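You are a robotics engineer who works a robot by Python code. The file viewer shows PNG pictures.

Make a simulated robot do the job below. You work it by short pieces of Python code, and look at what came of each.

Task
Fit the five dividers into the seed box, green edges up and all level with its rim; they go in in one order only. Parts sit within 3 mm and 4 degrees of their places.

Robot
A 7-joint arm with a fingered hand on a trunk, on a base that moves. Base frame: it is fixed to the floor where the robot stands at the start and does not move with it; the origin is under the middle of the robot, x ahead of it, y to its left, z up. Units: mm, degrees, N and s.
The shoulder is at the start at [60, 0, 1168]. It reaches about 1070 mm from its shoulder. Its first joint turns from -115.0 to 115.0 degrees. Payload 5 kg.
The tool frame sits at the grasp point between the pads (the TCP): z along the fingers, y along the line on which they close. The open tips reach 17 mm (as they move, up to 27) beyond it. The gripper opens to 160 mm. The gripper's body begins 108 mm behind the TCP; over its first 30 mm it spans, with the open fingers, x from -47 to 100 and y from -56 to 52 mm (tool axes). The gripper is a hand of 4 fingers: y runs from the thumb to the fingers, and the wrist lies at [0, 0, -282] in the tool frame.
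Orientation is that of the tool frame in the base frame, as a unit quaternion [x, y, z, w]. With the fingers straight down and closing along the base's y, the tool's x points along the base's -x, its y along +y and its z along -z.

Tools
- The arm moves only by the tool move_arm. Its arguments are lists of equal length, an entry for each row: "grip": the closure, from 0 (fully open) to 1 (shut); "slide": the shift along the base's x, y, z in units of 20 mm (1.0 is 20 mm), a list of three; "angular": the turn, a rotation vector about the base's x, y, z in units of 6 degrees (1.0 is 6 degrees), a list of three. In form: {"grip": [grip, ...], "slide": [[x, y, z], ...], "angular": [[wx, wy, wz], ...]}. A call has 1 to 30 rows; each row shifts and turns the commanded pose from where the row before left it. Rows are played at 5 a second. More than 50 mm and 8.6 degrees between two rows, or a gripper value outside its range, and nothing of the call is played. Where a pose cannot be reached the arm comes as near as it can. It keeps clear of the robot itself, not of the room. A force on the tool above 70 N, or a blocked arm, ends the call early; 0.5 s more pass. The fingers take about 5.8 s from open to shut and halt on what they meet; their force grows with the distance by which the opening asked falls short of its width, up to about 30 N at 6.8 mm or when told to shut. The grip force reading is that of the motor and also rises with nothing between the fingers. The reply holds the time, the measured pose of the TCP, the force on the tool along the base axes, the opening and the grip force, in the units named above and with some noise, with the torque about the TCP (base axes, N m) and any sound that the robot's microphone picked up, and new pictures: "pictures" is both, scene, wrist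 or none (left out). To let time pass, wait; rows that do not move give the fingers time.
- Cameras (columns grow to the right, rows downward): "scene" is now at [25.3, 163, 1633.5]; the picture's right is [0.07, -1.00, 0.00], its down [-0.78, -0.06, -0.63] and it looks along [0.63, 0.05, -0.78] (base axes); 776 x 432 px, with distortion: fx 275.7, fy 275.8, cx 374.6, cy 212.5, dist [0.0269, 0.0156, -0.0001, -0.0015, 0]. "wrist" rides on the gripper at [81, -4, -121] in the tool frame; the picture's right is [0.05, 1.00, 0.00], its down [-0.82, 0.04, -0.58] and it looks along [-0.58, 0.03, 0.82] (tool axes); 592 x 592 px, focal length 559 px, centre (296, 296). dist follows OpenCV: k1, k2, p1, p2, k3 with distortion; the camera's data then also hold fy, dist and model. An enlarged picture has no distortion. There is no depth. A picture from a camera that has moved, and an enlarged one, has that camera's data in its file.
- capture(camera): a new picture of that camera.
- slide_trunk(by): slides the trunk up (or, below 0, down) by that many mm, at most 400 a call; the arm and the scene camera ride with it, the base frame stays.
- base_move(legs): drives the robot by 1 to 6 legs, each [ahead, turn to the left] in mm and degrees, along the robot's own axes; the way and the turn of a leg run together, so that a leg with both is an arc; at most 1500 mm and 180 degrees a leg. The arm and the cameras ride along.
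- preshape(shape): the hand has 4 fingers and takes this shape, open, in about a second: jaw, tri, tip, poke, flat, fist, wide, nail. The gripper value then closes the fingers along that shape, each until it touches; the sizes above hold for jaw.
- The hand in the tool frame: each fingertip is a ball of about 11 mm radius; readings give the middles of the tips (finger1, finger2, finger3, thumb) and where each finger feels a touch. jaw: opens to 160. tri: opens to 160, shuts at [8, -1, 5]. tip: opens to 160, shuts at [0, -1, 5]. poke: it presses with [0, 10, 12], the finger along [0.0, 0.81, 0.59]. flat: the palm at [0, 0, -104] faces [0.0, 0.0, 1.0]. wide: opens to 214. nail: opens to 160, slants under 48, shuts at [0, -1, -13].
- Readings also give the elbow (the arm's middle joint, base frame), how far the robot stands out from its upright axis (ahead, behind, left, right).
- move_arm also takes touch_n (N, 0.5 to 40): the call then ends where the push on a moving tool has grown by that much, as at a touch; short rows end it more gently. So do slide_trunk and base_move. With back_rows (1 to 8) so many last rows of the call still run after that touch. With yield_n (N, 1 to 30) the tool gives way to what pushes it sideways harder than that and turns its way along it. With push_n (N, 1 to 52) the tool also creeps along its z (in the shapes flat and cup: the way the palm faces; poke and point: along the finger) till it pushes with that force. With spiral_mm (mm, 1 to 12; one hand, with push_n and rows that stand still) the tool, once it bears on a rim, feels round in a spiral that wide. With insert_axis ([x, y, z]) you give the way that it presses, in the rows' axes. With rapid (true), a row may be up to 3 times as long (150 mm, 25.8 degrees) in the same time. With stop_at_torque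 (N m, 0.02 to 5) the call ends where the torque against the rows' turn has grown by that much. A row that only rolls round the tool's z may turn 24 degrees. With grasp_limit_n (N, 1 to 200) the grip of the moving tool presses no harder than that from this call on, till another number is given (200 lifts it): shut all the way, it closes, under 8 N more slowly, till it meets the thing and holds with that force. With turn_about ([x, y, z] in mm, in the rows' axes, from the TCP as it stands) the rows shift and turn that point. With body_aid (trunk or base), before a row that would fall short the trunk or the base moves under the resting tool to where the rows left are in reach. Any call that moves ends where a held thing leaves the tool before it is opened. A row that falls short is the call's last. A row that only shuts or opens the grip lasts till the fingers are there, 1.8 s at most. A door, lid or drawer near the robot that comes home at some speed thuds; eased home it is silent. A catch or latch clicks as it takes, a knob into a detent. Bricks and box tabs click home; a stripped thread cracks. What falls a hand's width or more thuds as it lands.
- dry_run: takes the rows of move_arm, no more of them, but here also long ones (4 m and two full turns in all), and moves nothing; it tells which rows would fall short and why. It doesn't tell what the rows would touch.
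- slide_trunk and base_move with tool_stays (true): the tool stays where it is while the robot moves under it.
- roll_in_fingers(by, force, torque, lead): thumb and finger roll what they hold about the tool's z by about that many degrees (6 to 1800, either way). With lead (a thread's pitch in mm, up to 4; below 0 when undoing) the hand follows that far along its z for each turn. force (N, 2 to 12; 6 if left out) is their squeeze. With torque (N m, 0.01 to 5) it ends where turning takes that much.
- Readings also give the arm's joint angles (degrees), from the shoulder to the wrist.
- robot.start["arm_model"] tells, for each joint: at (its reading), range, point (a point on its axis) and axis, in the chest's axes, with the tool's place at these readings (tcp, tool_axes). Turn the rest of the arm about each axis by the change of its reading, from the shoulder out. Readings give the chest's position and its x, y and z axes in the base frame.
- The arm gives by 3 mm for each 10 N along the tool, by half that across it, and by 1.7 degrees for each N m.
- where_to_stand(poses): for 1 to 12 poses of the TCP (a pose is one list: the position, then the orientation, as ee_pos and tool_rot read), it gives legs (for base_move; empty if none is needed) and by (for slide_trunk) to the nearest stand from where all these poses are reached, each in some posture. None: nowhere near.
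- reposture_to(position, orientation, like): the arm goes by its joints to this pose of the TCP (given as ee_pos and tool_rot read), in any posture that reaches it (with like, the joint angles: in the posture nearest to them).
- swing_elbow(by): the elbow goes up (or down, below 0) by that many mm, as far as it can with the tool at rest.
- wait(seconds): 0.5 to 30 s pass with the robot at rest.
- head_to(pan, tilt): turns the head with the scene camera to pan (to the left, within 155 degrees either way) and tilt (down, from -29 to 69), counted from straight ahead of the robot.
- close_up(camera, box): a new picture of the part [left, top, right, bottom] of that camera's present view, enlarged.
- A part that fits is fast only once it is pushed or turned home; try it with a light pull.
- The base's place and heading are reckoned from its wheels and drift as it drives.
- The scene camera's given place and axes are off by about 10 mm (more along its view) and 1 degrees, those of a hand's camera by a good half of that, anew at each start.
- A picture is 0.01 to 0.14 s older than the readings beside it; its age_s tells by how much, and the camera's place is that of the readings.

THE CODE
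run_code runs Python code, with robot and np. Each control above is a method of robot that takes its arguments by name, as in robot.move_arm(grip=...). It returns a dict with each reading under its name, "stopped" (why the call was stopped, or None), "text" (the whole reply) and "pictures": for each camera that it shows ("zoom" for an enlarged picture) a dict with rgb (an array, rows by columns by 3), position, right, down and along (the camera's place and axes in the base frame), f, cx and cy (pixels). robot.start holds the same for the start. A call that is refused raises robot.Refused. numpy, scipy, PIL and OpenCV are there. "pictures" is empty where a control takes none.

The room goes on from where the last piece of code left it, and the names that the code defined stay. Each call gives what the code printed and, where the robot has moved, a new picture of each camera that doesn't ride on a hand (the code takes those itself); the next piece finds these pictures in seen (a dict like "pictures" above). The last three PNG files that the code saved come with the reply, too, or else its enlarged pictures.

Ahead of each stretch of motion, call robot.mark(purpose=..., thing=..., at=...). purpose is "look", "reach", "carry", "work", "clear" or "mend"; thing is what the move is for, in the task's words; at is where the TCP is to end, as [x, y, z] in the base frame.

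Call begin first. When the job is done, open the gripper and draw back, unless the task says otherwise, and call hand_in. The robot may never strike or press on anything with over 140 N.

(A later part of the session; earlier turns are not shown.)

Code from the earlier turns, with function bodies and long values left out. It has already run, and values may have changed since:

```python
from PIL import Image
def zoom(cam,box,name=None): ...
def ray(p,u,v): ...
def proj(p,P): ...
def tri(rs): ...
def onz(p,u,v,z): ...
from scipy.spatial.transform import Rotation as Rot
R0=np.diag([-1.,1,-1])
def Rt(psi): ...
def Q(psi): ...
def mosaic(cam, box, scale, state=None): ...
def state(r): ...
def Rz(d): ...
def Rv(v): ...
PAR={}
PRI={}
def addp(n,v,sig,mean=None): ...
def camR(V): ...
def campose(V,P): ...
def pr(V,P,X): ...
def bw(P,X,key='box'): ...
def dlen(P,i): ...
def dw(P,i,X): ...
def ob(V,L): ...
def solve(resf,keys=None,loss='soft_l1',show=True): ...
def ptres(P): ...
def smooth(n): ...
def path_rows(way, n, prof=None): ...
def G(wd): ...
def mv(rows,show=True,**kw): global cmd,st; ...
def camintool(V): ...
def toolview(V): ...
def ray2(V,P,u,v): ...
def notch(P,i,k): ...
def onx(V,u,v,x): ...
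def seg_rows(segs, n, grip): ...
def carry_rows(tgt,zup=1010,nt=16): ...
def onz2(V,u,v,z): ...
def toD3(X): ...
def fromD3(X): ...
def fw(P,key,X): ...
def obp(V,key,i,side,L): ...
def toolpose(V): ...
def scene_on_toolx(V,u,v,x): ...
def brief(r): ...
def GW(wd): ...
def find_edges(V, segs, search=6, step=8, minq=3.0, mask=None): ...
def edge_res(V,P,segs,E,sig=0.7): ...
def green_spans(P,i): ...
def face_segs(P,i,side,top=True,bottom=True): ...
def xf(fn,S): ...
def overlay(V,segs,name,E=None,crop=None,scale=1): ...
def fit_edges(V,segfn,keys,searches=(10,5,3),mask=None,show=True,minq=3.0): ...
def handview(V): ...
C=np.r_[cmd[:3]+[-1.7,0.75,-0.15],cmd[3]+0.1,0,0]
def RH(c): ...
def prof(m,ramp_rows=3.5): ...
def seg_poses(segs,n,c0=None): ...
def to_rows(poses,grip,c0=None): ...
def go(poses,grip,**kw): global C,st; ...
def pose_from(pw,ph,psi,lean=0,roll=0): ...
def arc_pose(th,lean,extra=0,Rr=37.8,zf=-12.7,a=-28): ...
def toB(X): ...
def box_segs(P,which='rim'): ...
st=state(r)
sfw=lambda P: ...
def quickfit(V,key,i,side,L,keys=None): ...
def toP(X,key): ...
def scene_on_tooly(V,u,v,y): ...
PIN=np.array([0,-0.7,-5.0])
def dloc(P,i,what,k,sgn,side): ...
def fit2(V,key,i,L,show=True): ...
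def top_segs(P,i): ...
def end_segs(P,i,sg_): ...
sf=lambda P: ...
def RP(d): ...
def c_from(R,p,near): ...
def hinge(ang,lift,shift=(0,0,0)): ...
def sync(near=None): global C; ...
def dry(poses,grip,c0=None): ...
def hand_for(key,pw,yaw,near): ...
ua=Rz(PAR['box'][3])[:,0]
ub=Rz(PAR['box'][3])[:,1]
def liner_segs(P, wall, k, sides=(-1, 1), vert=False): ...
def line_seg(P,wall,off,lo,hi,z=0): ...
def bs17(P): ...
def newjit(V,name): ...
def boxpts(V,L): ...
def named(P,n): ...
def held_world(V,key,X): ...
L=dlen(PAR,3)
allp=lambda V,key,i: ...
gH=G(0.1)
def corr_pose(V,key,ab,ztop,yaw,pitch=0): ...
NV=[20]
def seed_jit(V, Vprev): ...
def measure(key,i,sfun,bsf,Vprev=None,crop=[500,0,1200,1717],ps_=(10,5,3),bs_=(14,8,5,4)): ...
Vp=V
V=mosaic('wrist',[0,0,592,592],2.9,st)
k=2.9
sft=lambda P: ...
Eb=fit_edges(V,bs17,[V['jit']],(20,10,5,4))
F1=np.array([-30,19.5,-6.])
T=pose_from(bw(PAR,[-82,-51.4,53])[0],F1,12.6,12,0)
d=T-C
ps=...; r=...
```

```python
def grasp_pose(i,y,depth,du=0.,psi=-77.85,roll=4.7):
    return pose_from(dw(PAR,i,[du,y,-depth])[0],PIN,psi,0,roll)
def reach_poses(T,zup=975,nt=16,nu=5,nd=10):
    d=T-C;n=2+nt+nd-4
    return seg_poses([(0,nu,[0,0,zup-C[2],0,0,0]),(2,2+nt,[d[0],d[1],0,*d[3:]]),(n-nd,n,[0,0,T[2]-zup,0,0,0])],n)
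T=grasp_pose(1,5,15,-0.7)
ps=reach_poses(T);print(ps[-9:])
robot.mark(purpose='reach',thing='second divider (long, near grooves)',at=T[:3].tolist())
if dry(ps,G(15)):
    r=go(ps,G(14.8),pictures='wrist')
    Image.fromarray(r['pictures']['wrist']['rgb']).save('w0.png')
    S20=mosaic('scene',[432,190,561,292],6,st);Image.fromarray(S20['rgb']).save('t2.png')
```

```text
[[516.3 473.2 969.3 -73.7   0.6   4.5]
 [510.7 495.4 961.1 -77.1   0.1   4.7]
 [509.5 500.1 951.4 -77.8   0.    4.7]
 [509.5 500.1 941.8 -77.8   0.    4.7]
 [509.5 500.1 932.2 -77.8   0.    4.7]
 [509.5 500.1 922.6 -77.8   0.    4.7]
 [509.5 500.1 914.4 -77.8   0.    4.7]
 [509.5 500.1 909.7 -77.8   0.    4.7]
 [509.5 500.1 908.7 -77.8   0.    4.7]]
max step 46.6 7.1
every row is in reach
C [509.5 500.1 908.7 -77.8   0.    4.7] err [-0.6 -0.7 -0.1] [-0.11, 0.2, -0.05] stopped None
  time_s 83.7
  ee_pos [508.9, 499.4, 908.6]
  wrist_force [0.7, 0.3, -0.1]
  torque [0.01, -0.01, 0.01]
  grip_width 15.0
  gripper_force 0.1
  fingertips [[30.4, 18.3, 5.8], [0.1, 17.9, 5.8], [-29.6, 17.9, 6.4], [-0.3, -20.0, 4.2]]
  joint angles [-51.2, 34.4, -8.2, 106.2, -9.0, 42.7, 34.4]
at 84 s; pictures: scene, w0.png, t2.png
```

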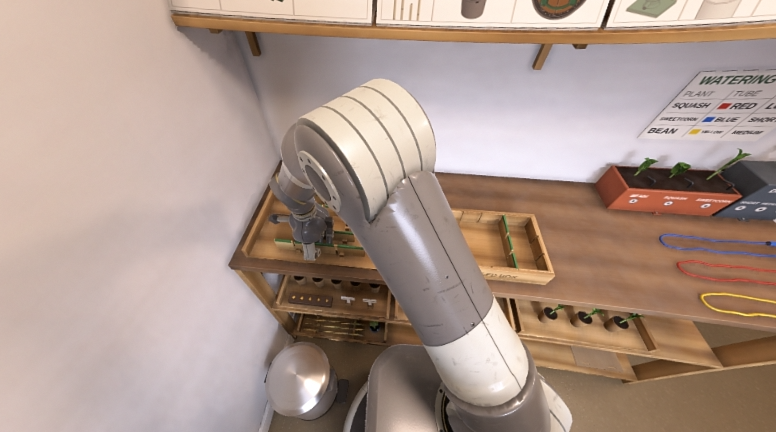

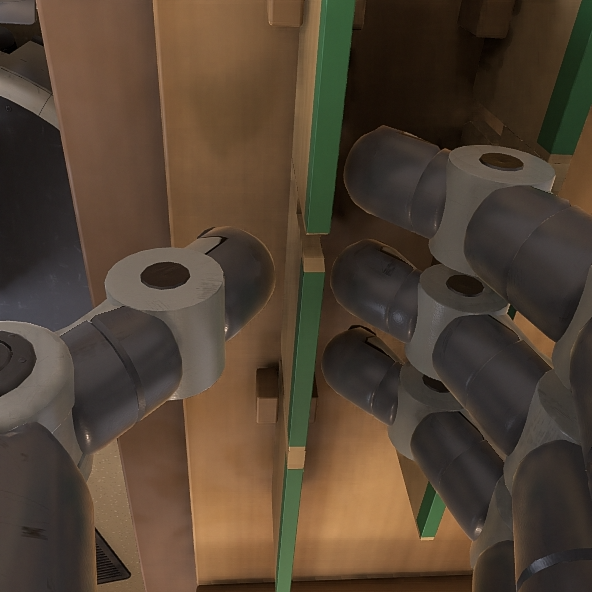

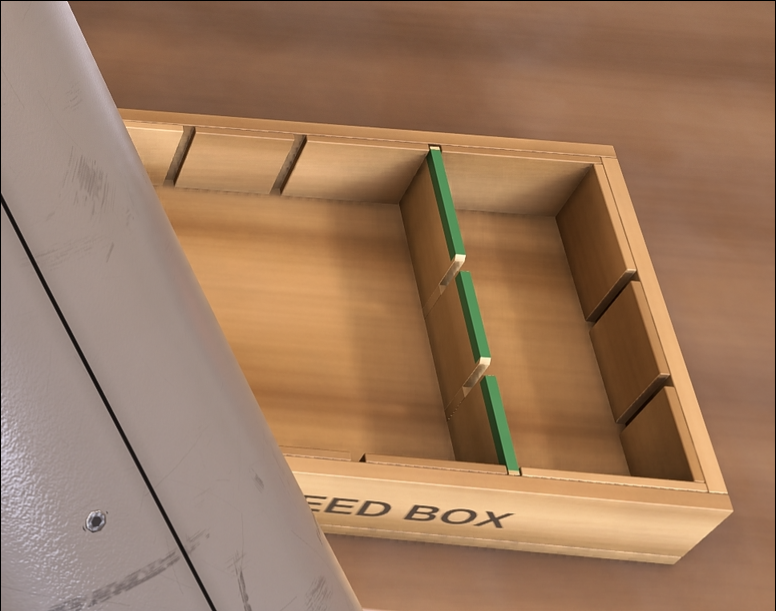

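```python
r=go([C],G(3.3),grasp_limit_n=5)
robot.mark(purpose='carry',thing='second divider (long, near grooves)',at=bw(PAR,[-40,5,-10])[0].tolist())
if all(t is not None for t in r.get('touch',[None])):
    ps=seg_poses([(0,5,[0,0,22,0,0,0])],5)
    r=go(ps,gH)
V=mosaic('wrist',[190,0,394,592],2.9,st)
addp('H1',[5,1.5,10,90,4.7,0],30)
sf1=lambda P: xf(lambda X:fw(P,'H1',X),top_segs(P,1))
overlay(handview(V),sf1(PAR),'t.png')
```

```text
C [509.5 500.1 908.7 -77.8   0.    4.7] err [-0.8 -0.4 -0.4] [-0.11, 0.2, -0.05] stopped None
  time_s 84.8
  ee_pos [508.7, 499.7, 908.3]
  wrist_force [0.7, -0.6, 0.3]
  mean force [-0.17, 0.09, -0.09]
  torque [0.02, -0.02, 0.03]
  grip_width 6.6
  gripper_force 4.7
  fingertips [[30.1, 11.6, 6.1], [0.0, 11.9, 6.2], [-30.1, 12.3, 4.2], [-0.3, -13.9, 2.7]]
  touch [[29.8, 3.3, 4.4], [0.3, 3.4, 5.3], [-29.3, 2.5, 5.6], [0.3, -2.4, 3.5]]
  joint angles [-51.2, 34.4, -8.2, 106.2, -8.9, 42.7, 34.4]
C [509.5 500.1 930.7 -77.8   0.    4.7] err [ 0.3 -0.4 -1.9] [-0.11, 0.2, -0.05] stopped None
  time_s 86.1
  ee_pos [509.8, 499.7, 928.8]
  wrist_force [-0.1, -0.4, -0.1]
  torque [-0.02, -0.01, 0.02]
  grip_width 5.9
  gripper_force 4.7
  fingertips [[30.1, 11.6, 6.1], [0.0, 11.9, 6.2], [-29.8, 11.9, 6.3], [-0.3, -13.9, 2.7]]
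  touch [[30.4, 2.0, 4.7], [0.0, 3.3, 5.2], [-30.1, 2.7, 5.4], [0.1, -2.5, 4.2]]
  joint angles [-51.5, 32.1, -8.5, 106.1, -10.0, 45.5, 33.8]
at 86 s; pictures: scene, t.png
```

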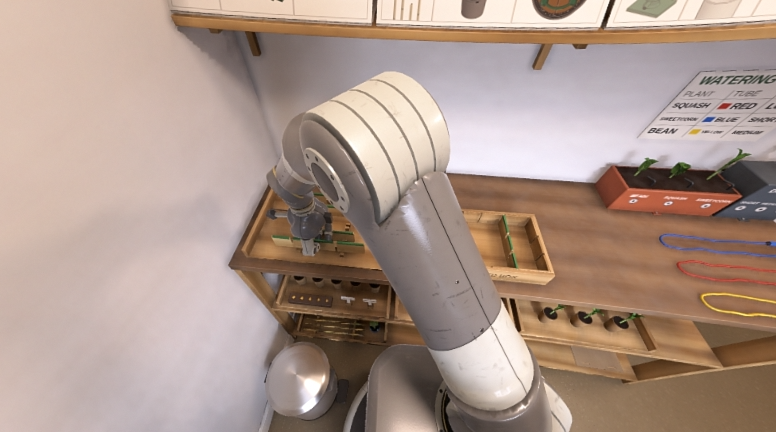

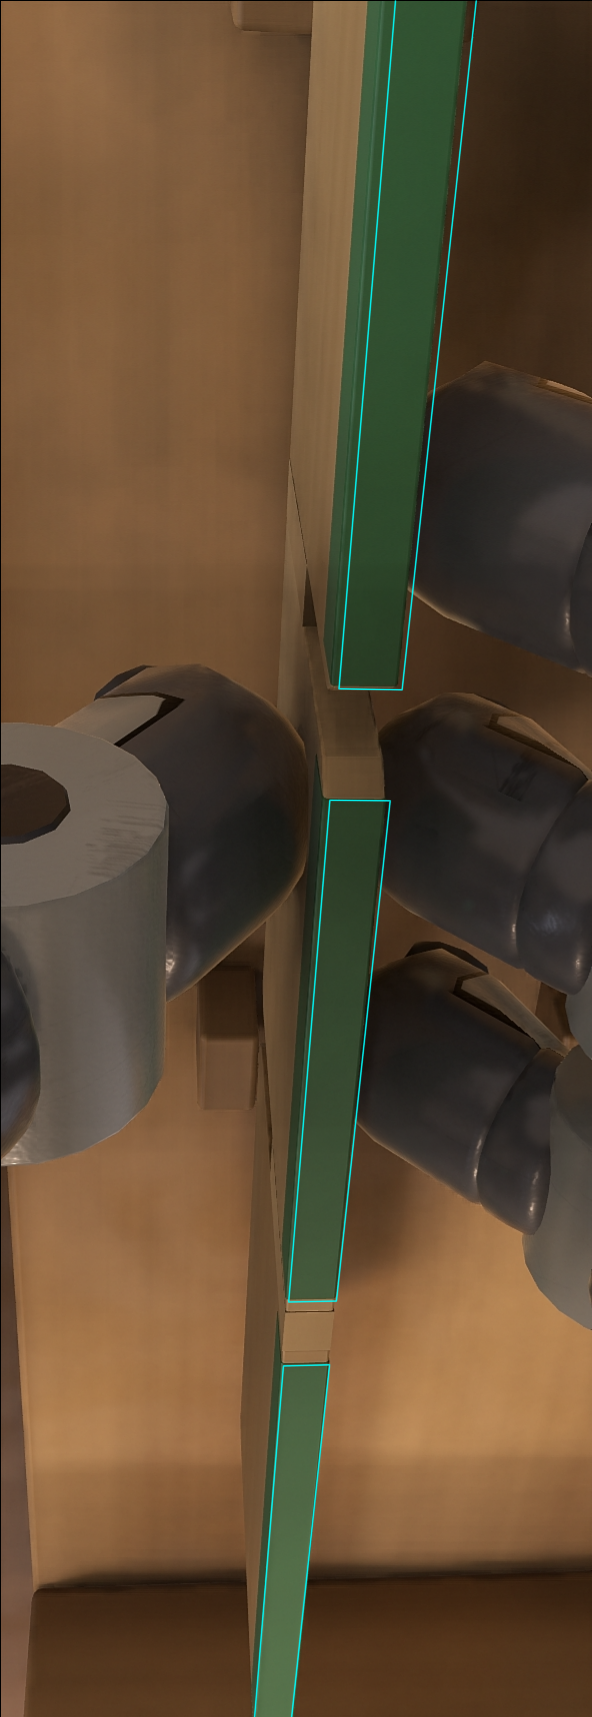

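```python
def side_segs(P,i,side,far):
    # silhouette on the visible side: lower edge and the end away from the camera
    x=side*P['th'][0]/2;H=P['Hd'][0];L=dlen(P,i)*far
    return np.array([[[x,a,-H],[x,b,-H]] for a,b in green_spans(P,i)]+[[[x,L,-3],[x,L,-H+4]]])
def mk_sf(key,i,side=-1,far=-1): return lambda P: xf(lambda X:fw(P,key,X),np.vstack([top_segs(P,i),side_segs(P,i,side,far)]))
fit2(handview(V),'H1',1,[('g0',1,1,(333,686),(398,687)),('g0',1,-1,(324,797),(384,799)),('g0',2,1,(287,1300),(333,1301)),('g0',2,-1,(282,1363),(328,1364))],show=False)
PAR['H1'][4]=4.7;PRI['H1']=(PAR['H1'].copy(),np.array([30,30,30,30,1.,30]))
sf1=mk_sf('H1',1)
E=fit_edges(handview(V),sf1,['H1'],(10,5,3));overlay(handview(V),sf1(PAR),'t2.png',E)
def carry_poses(T,zup=985,nt=16,nu=6):
    d=T-C;n=3+nt+2
    return seg_poses([(0,nu,[0,0,zup-C[2],0,0,0]),(3,3+nt,[d[0],d[1],0,*d[3:]]),(n-6,n,[0,0,T[2]-zup,0,0,0])],n)
T=hand_for('H1',bw(PAR,[PAR['ga'][0],0,58])[0],PAR['box'][3],-78);print(T)
ps=carry_poses(T)
if dry(ps,gH):
    r=go(ps,gH)
    V=mosaic('wrist',[0,0,592,592],2.9,st);newjit(V,'j%d'%NV[0]);NV[0]+=1
    overlay(V,np.vstack([xf(lambda X:bw(PAR,X),box_segs(PAR)),allp(V,'H1',1)]),'t.png')
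    S=mosaic('scene',[425,190,554,292],6,st);overlay(S,allp(V,'H1',1),'t3.png')
```

```text
rms 0.7064155104416233
H1 [3.25, 0.98, 12.17, 90.27, 4.48, 1.17] +- [0.09, 0.01, 0.13, 0.0, 0.01, 0.06]
  n 379 median |res| px 0.35
[655.8  -7.1 965.  -77.8   1.1   4.5]
max step 40.9 0.1
every row is in reach
C [655.8  -7.1 965.  -77.8   1.1   4.5] err [-0.3 -1.9  0.2] [-0.01, 0.21, 0.01] stopped None
  time_s 90.5
  ee_pos [655.5, -9.0, 965.2]
  wrist_force [0.3, 0.1, -0.5]
  torque [-0.01, 0.01, 0.03]
  grip_width 5.9
  gripper_force 4.4
  fingertips [[30.1, 11.6, 6.1], [0.0, 11.9, 6.2], [-29.8, 11.9, 6.3], [-0.3, -13.9, 2.7]]
  touch [[30.5, 3.2, 4.9], [0.0, 1.9, 4.8], [-30.3, 2.6, 5.0], [-0.1, -1.6, 4.2]]
  joint angles [-1.3, 17.1, -24.6, 126.0, 2.5, 40.1, -40.1]
at 91 s; pictures: scene, t2.png, t.png, t3.png
```

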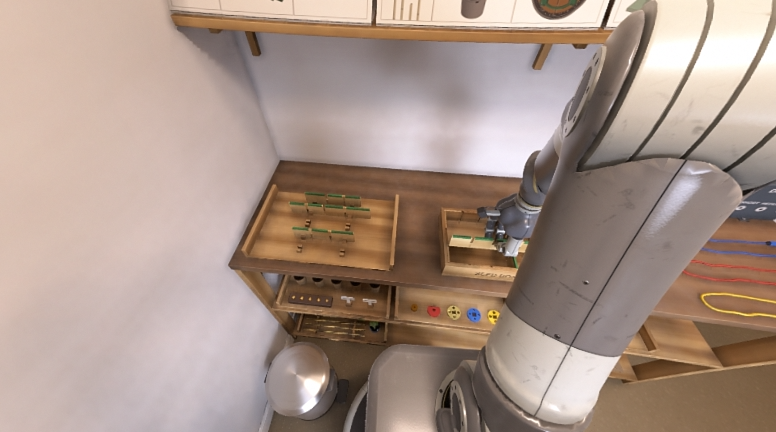

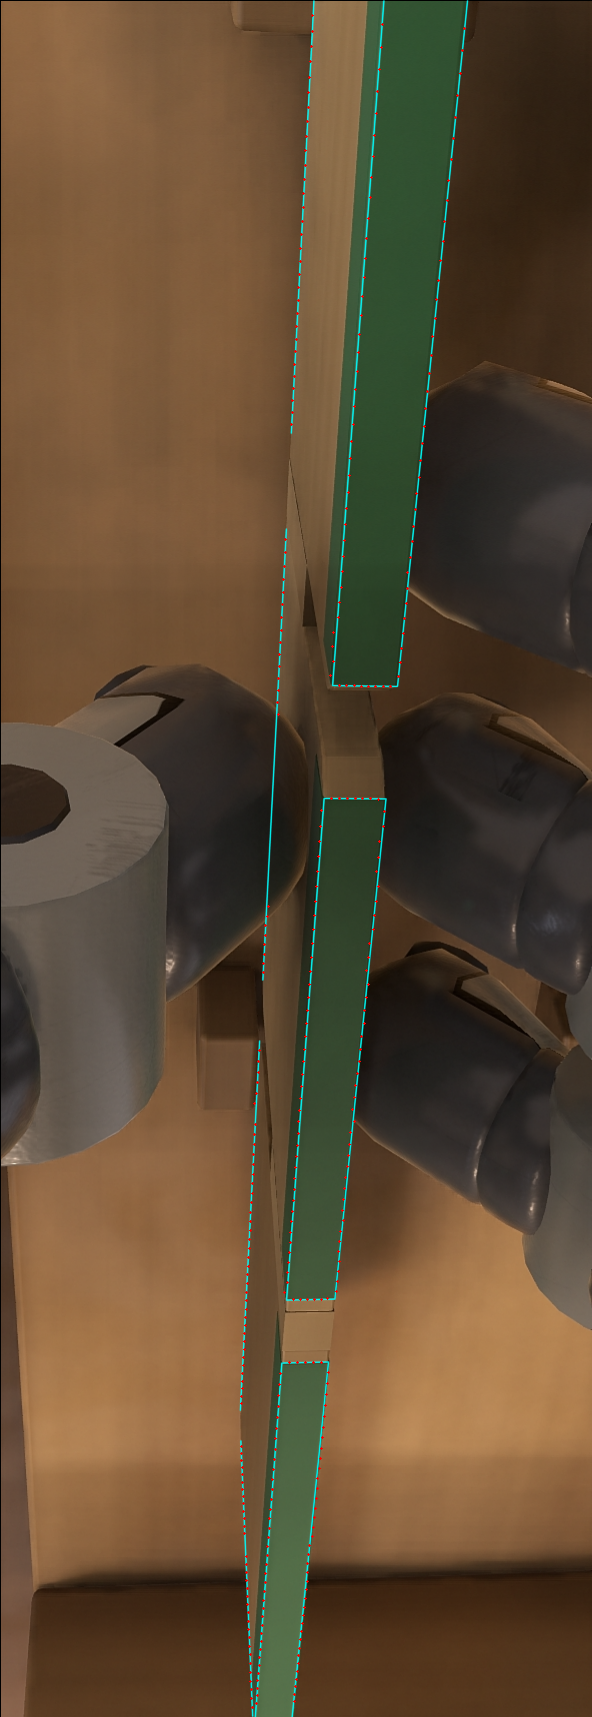

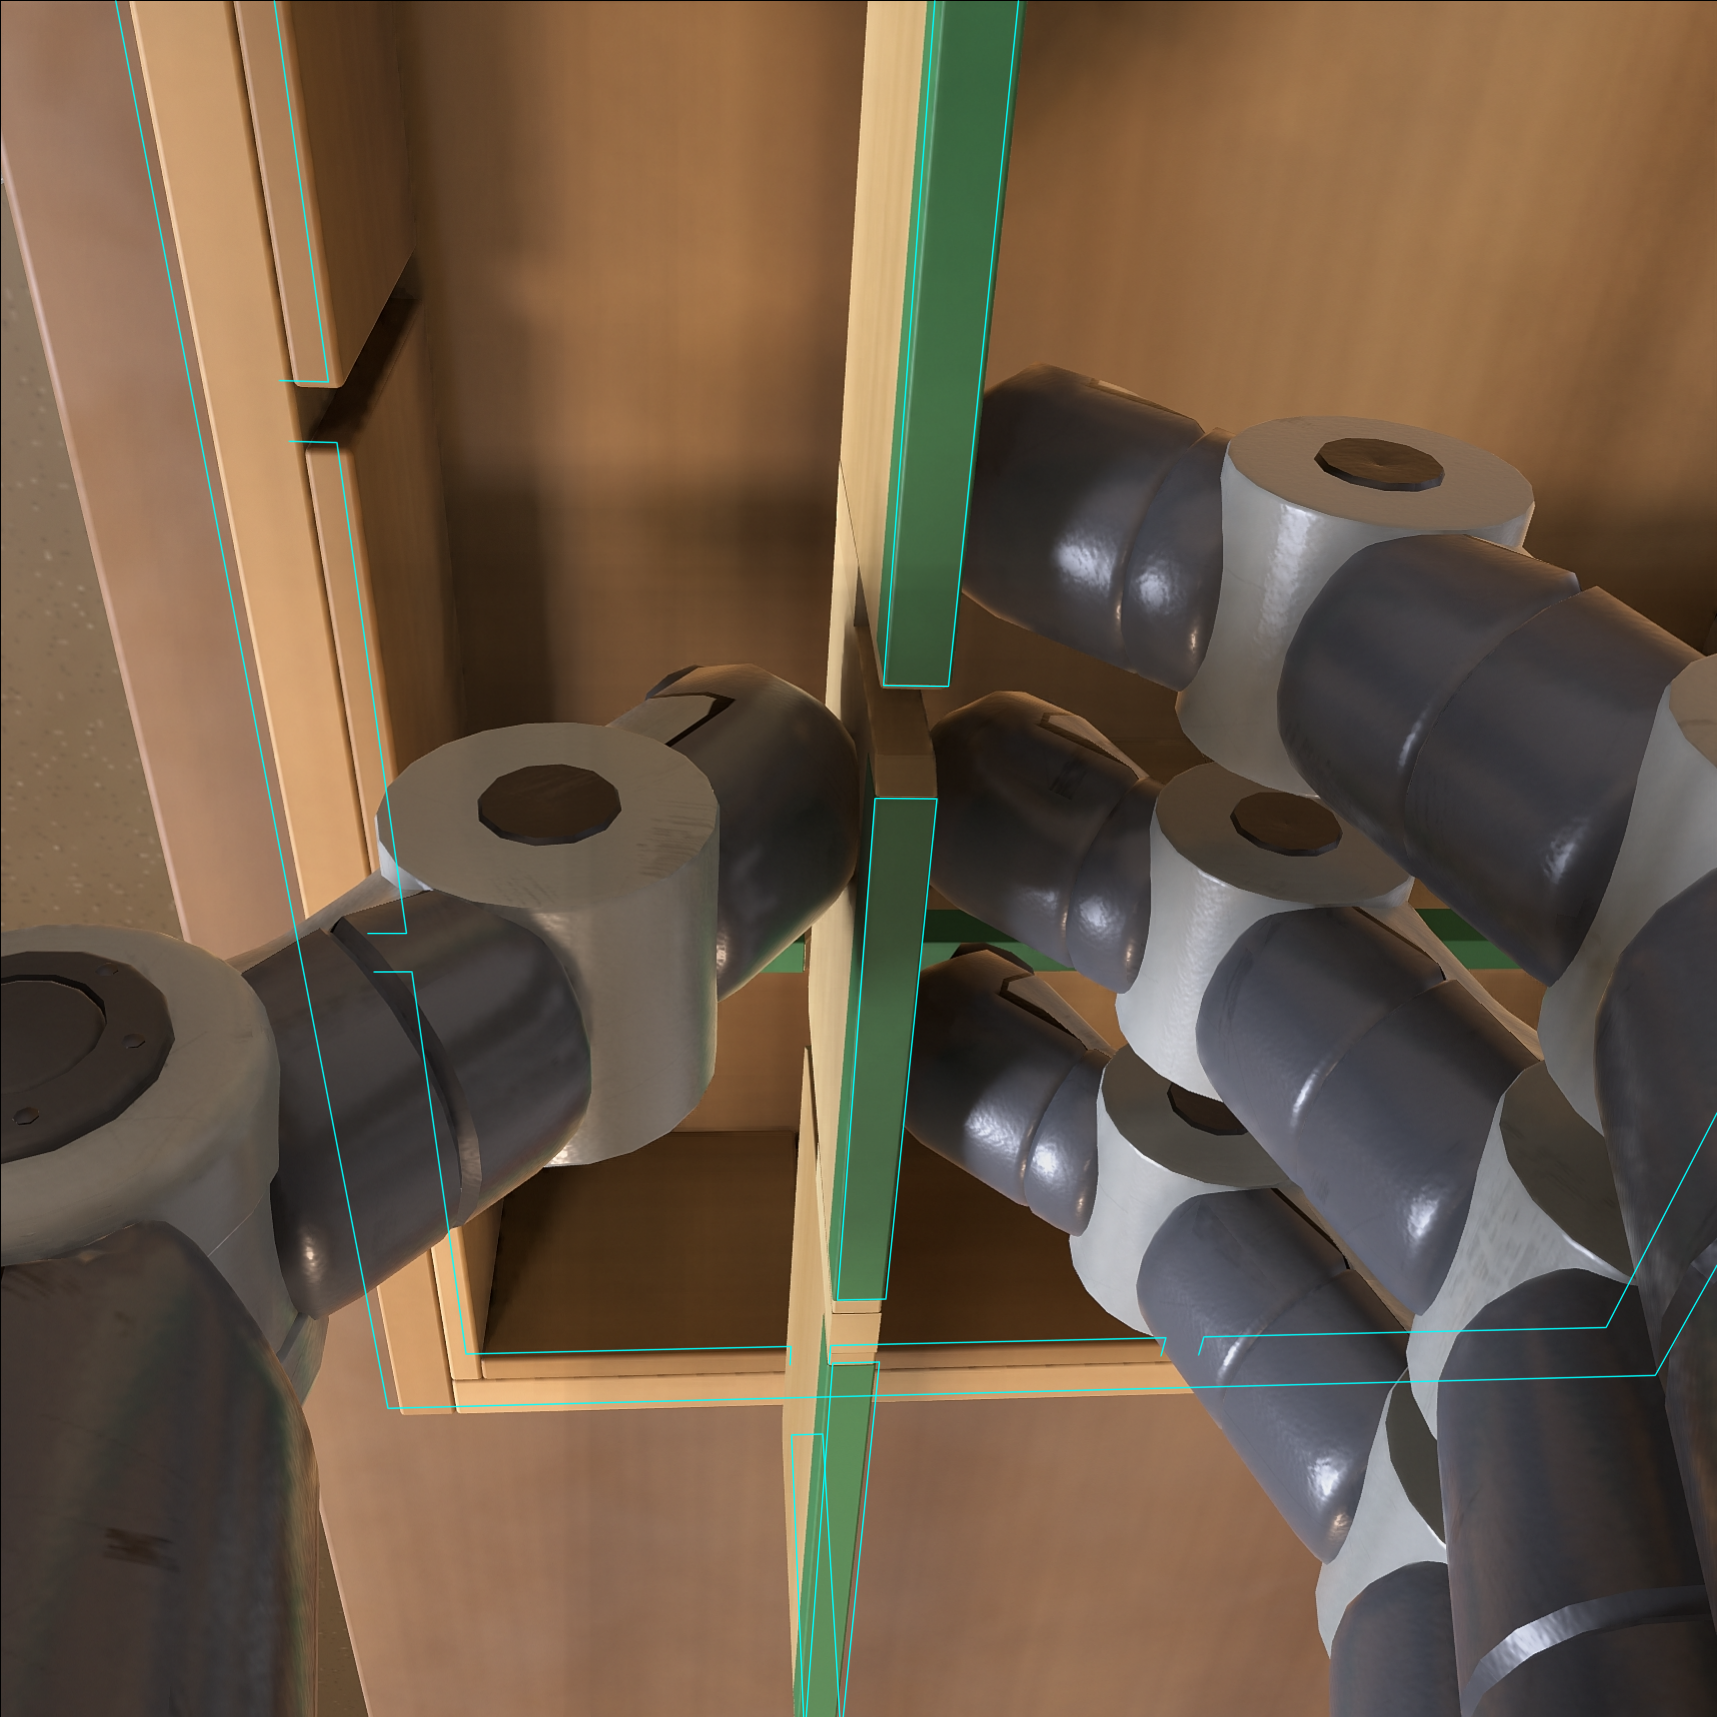

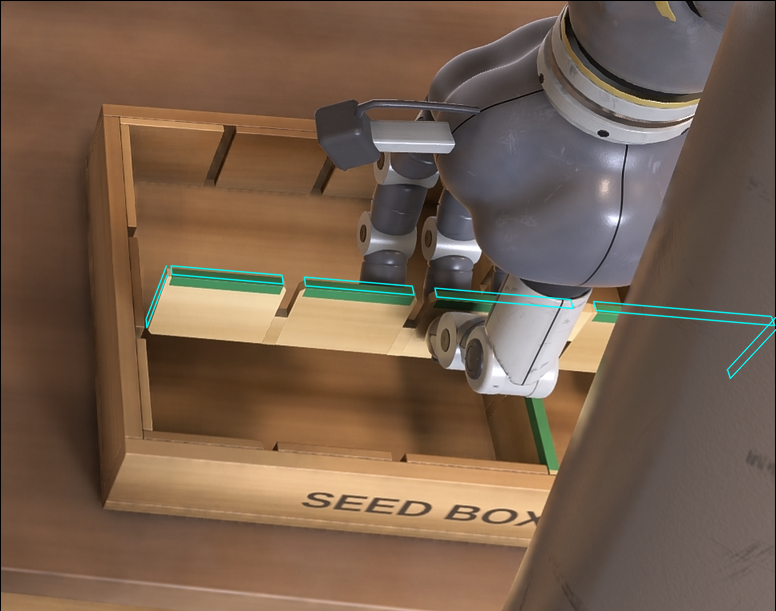

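```python
def bsL(P,k=0):
    a=P['ga'][k]
    S_=liner_segs(P,'N',1)+line_seg(P,'N','o',-35,55)+line_seg(P,'N','o',-148,-128)+line_seg(P,'N','i',-35,55)+line_seg(P,'N','i',-148,-115)+line_seg(P,'N','l',25,55)+line_seg(P,'N','l',-15,15)+line_seg(P,'N','l',-134,-112)
    S_+=line_seg(P,'R','o',-108,a-8)+line_seg(P,'R','o',a+14,22)+line_seg(P,'R','i',-98,a-8)+line_seg(P,'R','i',a+14,16)
    return xf(lambda X:bw(P,X),np.array(S_))
def bsS(P):
    A,B=P['AB'];t=P['t'][0]
    S_=line_seg(P,'N','o',-40,148)+line_seg(P,'F','o',50,148)+line_seg(P,'L','o',-108,108)+line_seg(P,'L','i',-98,98)+line_seg(P,'F','i',50,138)+line_seg(P,'N','i',-40,138)+line_seg(P,'L','l',-93,-46)+line_seg(P,'L','l',27,93)
    S_+=liner_segs(P,'F',0,vert=True)+liner_segs(P,'L',0)+liner_segs(P,'L',1)
    return xf(lambda X:bw(P,X),np.array(S_))
def held_worldP(V,P,key,X):
    p,R=campose(V,P);pt,Rc=campose(toolview(V),P);Rw=R@Rc.T;return fw(P,key,X)@(Rw@R0).T+p-Rw@pt
def joint_fit(V,S,key,i,sfun,bsf,sS,bS,searches=(5,3,3),show=True):
    Hh=handview(V);ssf=lambda P: xf(lambda X:held_worldP(V,P,key,X),sS(P))
    items=[(Hh,sfun,1.0),(V,bsf,1.0),(S,bS,0.5),(S,ssf,0.25)]
    for s_ in searches:
        Es=[find_edges(v,f(PAR),s_ if v is not S else min(s_,3),step=8 if v is not S else 3) for v,f,_ in items]
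        solve(lambda P:np.concatenate([edge_res(v,P,f(P),E,sg_) for (v,f,sg_),E in zip(items,Es)]),[key,V['jit'],S['jit']],show=False)
    print(key,PAR[key].round(2).tolist(),[(len(E),np.median(np.abs(edge_res(v,PAR,f(PAR),E,1))).round(2)) for (v,f,_),E in zip(items,Es)])
    L=dlen(PAR,i);print(np.round(toB(held_world(V,key,[[0,L,-50],[0,-L,-50],[0,L,0],[0,-L,0]])),2).tolist(),PAR['ga'],PAR['gb'])
    overlay(V,np.vstack([bsf(PAR),allp(V,key,i)]),'t.png',np.vstack(Es[:2]))
    overlay(S,np.vstack([bS(PAR),ssf(PAR)]),'t2.png',np.vstack(Es[2:]),crop=[60,80,640,560],scale=2.5)
def newjitS(S): n='js%d'%NV[0];NV[0]+=1;addp(n,[0]*6,np.array([.7,.7,.7,.05,.05,.05]));S['jit']=n
fit_edges(handview(V),sf1,['H1'],(12,6,3))
boxpts(V,[(('gN',1,1),(295,386)),(('gN',1,-1),(305,447)),(('o','NR'),(401,1414)),(('i','NR'),(451,1379))])
fit_edges(V,bsL,[V['jit']],(8,5,4))
L=dlen(PAR,1);print(np.round(toB(held_world(V,'H1',[[0,L,-50],[0,-L,-50],[0,L,0],[0,-L,0]])),2).tolist())
newjitS(S);fit_edges(S,bsS,[S['jit']],(3,2))
def sSL(i):
    def f(P):
        x=P['th'][0]/2;gd=P['gd'][0];H=P['Hd'][0];S_=[];L=dlen(P,i)
        for a,b in green_spans(P,i)[2:]: S_+=[[[x,a,0],[x,b,0]],[[-x,a,-gd],[-x,b,-gd]],[[-x,a,-H],[-x,b,-H]],[[-x,a,0],[-x,a,-gd]],[[-x,b,0],[-x,b,-gd]]]
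        S_+=[[[-x,L,-8],[-x,L,-H+4]]]
        return np.array(S_)
    return f
joint_fit(V,S,'H1',1,sf1,bsL,sSL(1),bsS)
```

```text
H1 [-5.81, -0.38, 25.34, 90.2, 3.05, 6.68] +- [0.11, 0.01, 0.15, 0.01, 0.02, 0.07]
  n 306 median |res| px 1.88
j22 [2.6, -1.38, 4.53, 1.05, 0.77, -0.69] +- [0.13, 0.09, 0.25, 0.05, 0.03, 0.01]
  n 334 median |res| px 1.18
[[-40.68, 150.93, 40.57], [-42.93, -125.88, 8.69], [-41.45, 145.22, 90.24], [-43.71, -131.59, 58.36]]
js23 [-1.18, 0.87, -0.09, 0.01, 0.01, -0.11] +- [0.35, 0.47, 0.55, 0.03, 0.03, 0.03]
  n 232 median |res| px 0.55
H1 [-5.55, -0.43, 25.22, 90.12, 3.07, 6.69] [(283, np.float64(1.09)), (333, np.float64(1.23)), (334, np.float64(0.2)), (72, np.float64(1.65))]
[[-41.1, 150.52, 38.69], [-43.32, -126.44, 8.16], [-41.91, 145.05, 88.38], [-44.13, -131.91, 57.85]] [-40.1  22.1] [ 80.3  20.2 -52.1]
at 91 s; pictures: t.png, t2.png
```

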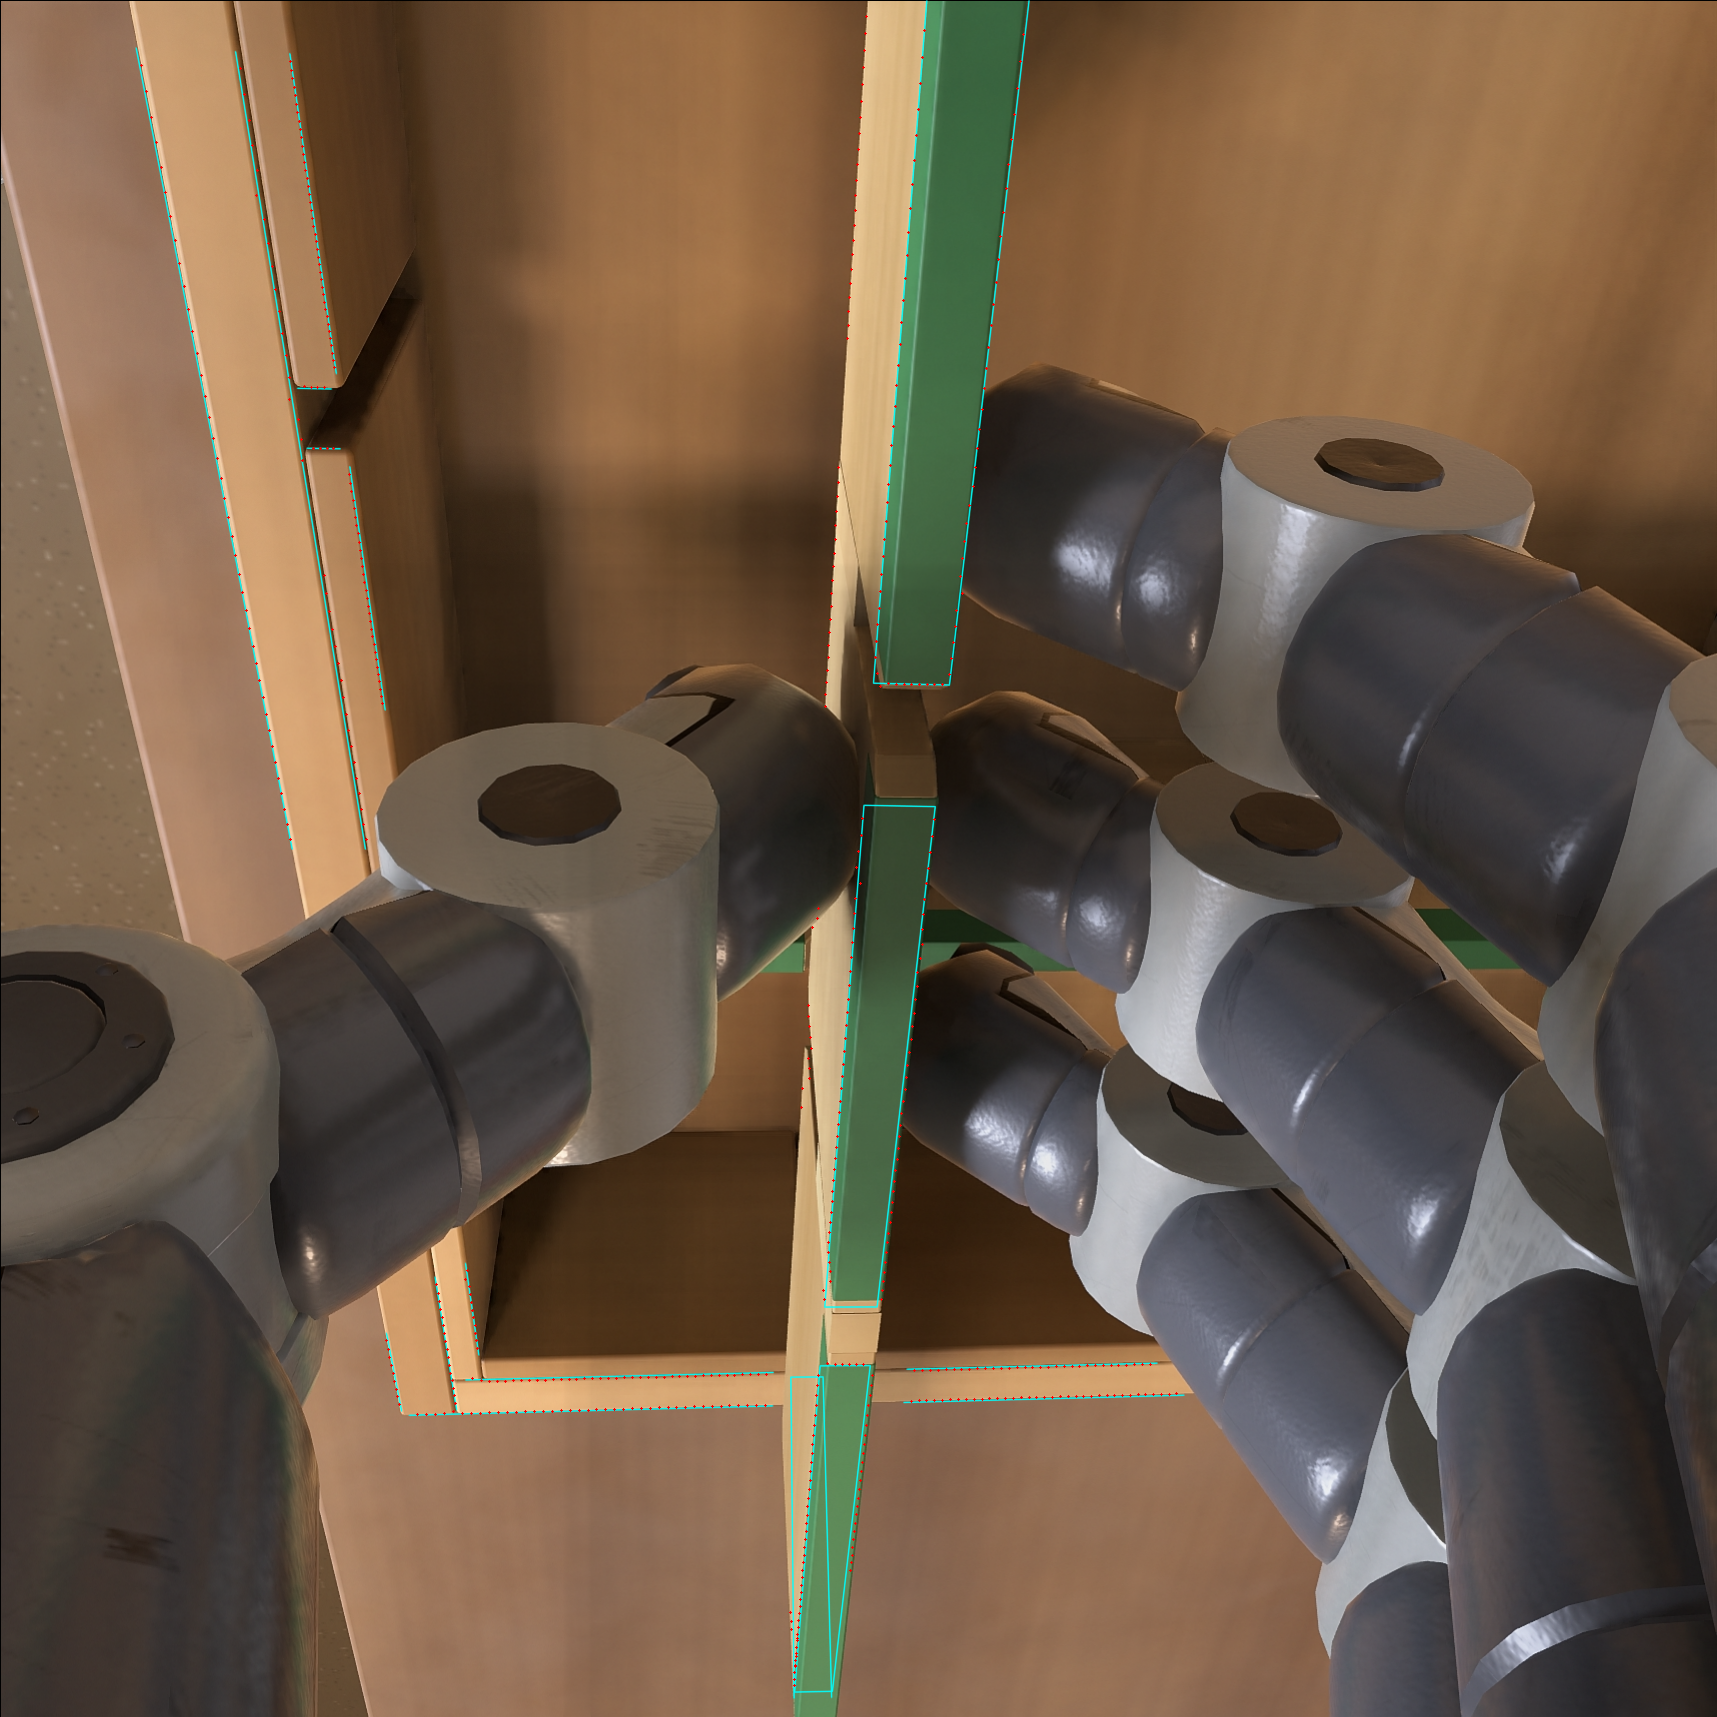

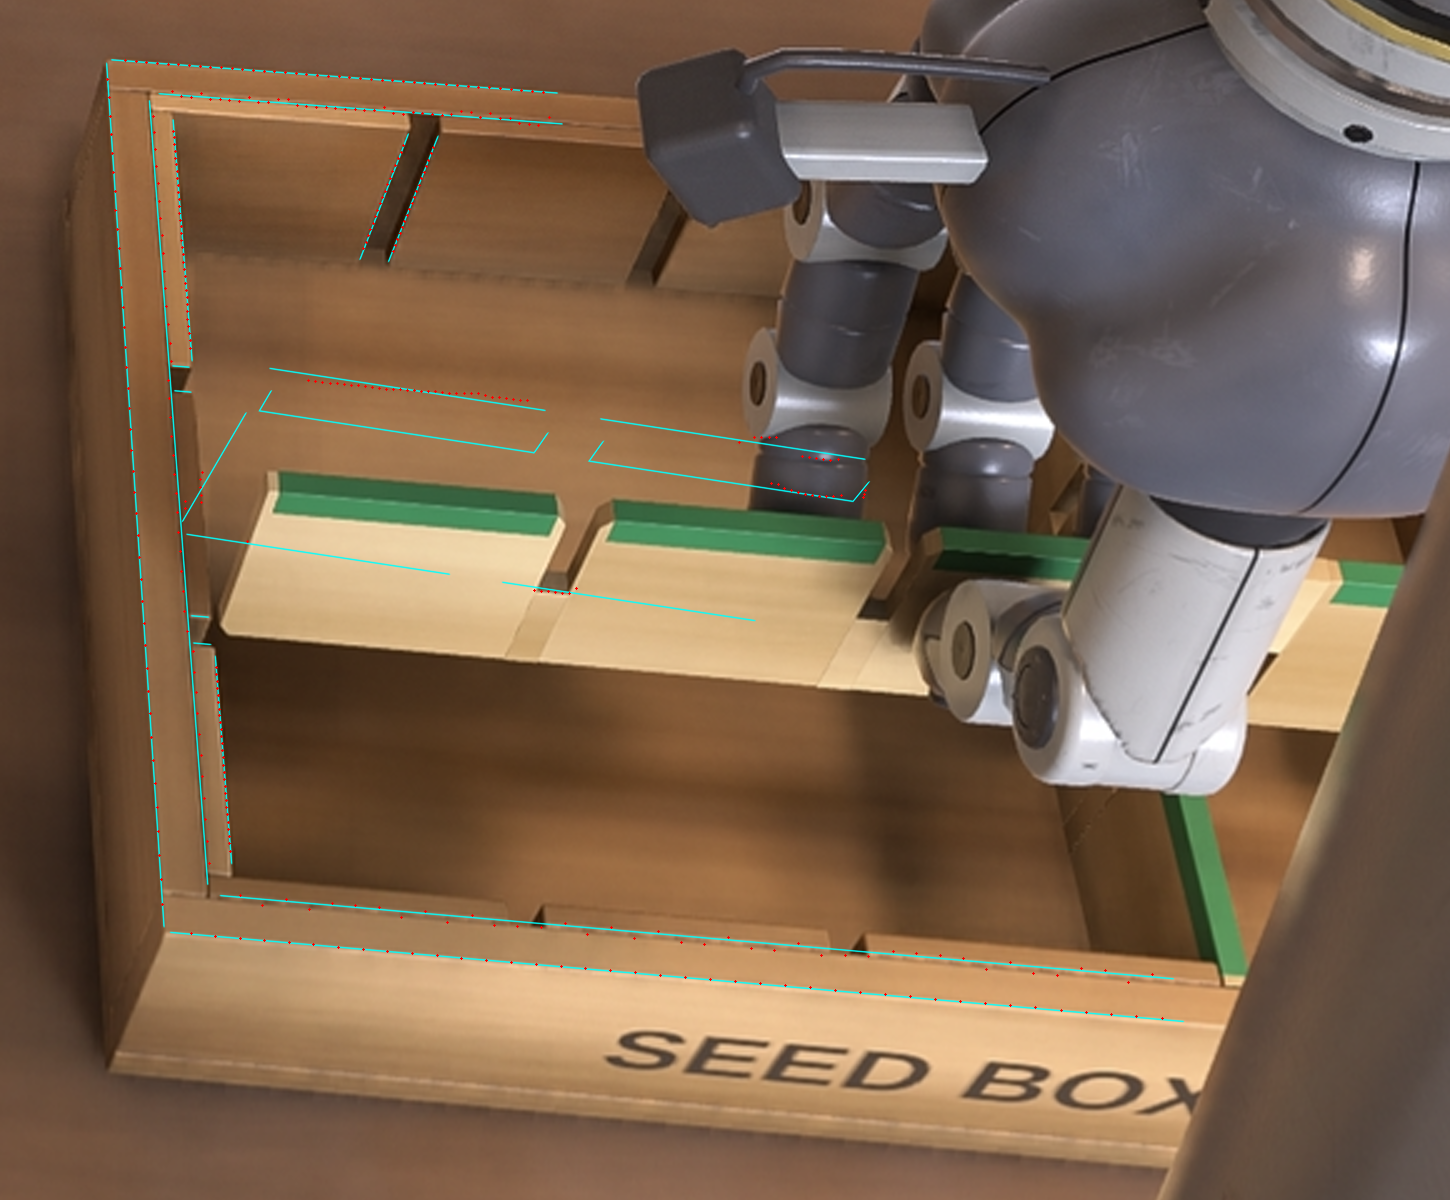

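```python
def seg_res(V,P,segs,E,sig_mm):
    i=E[:,0].astype(int);X=segs[i,0]+E[:,1:2]*(segs[i,1]-segs[i,0]);p,R=campose(V,P)
    dep=((X-p)@R)[:,2];r_=((pr(V,P,X)-E[:,2:4])*E[:,4:6]).sum(1)*dep/V['f']/sig_mm
    r_=np.sign(r_)*np.sqrt(4*np.log1p(r_*r_/4));n=np.bincount(i)[i]
    return r_/np.sqrt(np.maximum(n/2,1))
def held_segs(P,i,side=-1,far=-1):
    x=side*P['th'][0]/2;gd=P['gd'][0];S_=[]
    for a,b in green_spans(P,i): S_+=[[[-x,a,0],[-x,b,0]],[[x,a,-gd],[x,b,-gd]],[[-x,a,0],[x,a,0]],[[-x,b,0],[x,b,0]]]
    return np.vstack([np.array(S_),side_segs(P,i,side,far)])
def mk_sf(key,i,side=-1,far=-1): return lambda P: xf(lambda X:fw(P,key,X),held_segs(P,i,side,far))
def centre_prior(V):
    # mean of the camera's and the tool's reported poses
    PAR[V['jit']]=np.zeros(6);pt,Rc=campose(toolview(V),PAR);p,R=campose(V,PAR)
    Rn=Rot.from_quat(V['state']['tool_rot']).as_matrix();pn=np.array(V['state']['ee_pos'])
    m=0.5*np.r_[pn+Rn@pt-p,Rot.from_matrix(Rn@Rc@R.T).as_rotvec(degrees=True)]
    PAR[V['jit']]=m.copy();PRI[V['jit']]=(m,np.array([1.2,1.2,1.0,.15,.15,.25]))
def joint_fit(V,S,key,i,sfun,bsf,sS,bS,searches=(5,4,3),cropS=[60,80,640,560],cropV=None):
    Hh=handview(V);ssf=lambda P: xf(lambda X:held_worldP(V,P,key,X),sS(P))
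    items=[(Hh,sfun,0.08),(V,bsf,0.2),(S,bS,0.3),(S,ssf,0.25)]
    for s_ in searches:
        Es=[find_edges(v,f(PAR),s_ if v is not S else min(s_,3),step=8 if v is not S else 3) for v,f,_ in items]
        solve(lambda P:np.concatenate([seg_res(v,P,f(P),E,sg_) for (v,f,sg_),E in zip(items,Es)]),[key,V['jit'],S['jit']],loss=None,show=s_==searches[-1])
    print([(len(E),float(np.median(np.abs(edge_res(v,PAR,f(PAR),E,1))).round(2))) for (v,f,_),E in zip(items,Es)])
    L=dlen(PAR,i);print(np.round(toB(held_world(V,key,[[0,L,-50],[0,-L,-50],[0,L,0],[0,-L,0]])),2).tolist(),PAR['ga'],PAR['gb'])
    overlay(V,np.vstack([bsf(PAR),xf(lambda X:X@(toolpose(V)[1]@R0).T+toolpose(V)[0],sfun(PAR))]),'t.png',np.vstack(Es[:2]),crop=cropV)
    overlay(S,np.vstack([bS(PAR),ssf(PAR)]),'t2.png',np.vstack(Es[2:]),crop=cropS,scale=2.5)
def joint_pts(V,S,key,i,LV,LB,LS):
    Hh=handview(V)
    def f(P):
        o=[(pr(Hh,P,named(P,('P',key,i,w_,k,s_,sd)))[0]-np.array(uv)-.5)/1.5 for w_,k,s_,a,b in LV for sd,uv in((-1,a),(1,b)) if uv is not None]
        o+=[(pr(V,P,named(P,n))[0]-np.array(uv)-.5)/2 for n,uv in LB]
        o+=[(pr(S,P,held_worldP(V,P,key,dloc(P,i,*n)))[0]-np.array(uv))/0.7 for n,uv in LS]
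        return np.concatenate(o)
    solve(f,[key,V['jit']],show=False);print('pts rms',np.sqrt((f(PAR)**2).mean()).round(2),PAR[key])
def un25(u,v,c=(60,80)): return (c[0]+(u+.5)/2.5,c[1]+(v+.5)/2.5)
addp('H1',[5,1,10,90.27,4.5,0],np.array([3,3,3,3,1,1.5]));centre_prior(V);sf1=mk_sf('H1',1)
joint_pts(V,S,'H1',1,[('g0',1,1,(884,685),(949,686)),('g0',1,-1,(876,797),(936,799)),('g0',2,1,(835,1301),(881,1301)),('g0',2,-1,(829,1364),(875,1364)),('nb',1,1,(840,460),None)],
 [(('gN',1,1),(295,386)),(('gN',1,-1),(305,447)),(('o','NR'),(401,1414)),(('i','NR'),(451,1379))],
 [(('gend',0,1,-1),un25(273,513)),(('g1',0,1,-1),un25(549,536)),(('g1',0,-1,-1),un25(604,540)),(('g1',1,1,-1),un25(874,562))])
_bsL=bsL
def bsL0(P): return np.vstack([_bsL(P,0),xf(lambda X:bw(P,X),np.array(line_seg(P,'R','l',-70,-47,1)+line_seg(P,'R','l',-90,-48)+line_seg(P,'R','l',-26,14)))])
joint_fit(V,S,'H1',1,sf1,bsL0,sSL(1),bsS,cropV=[100,0,1250,1717])
```

```text
pts rms 0.33 [ 4.1  1.  11.1 89.9  4.7  0.4]
H1 [3.97, 0.93, 11.16, 89.82, 4.76, 0.43] +- [0.21, 0.04, 0.29, 0.02, 0.06, 0.14]
j22 [-1.24, -0.26, -1.44, -0.04, 0.1, -0.19] +- [0.28, 0.17, 0.34, 0.06, 0.08, 0.04]
js23 [-0.85, 0.2, -0.1, 0.03, 0.03, -0.07] +- [0.52, 0.5, 0.57, 0.04, 0.03, 0.04]
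[(381, 0.52), (416, 0.49), (334, 0.46), (239, 0.12)]
[[-40.99, 135.29, 4.19], [-44.76, -143.3, 8.31], [-40.57, 136.02, 54.18], [-44.35, -142.57, 58.3]] [-40.1  22.1] [ 80.3  20.2 -52.1]
at 91 s; pictures: t.png, t2.png
```

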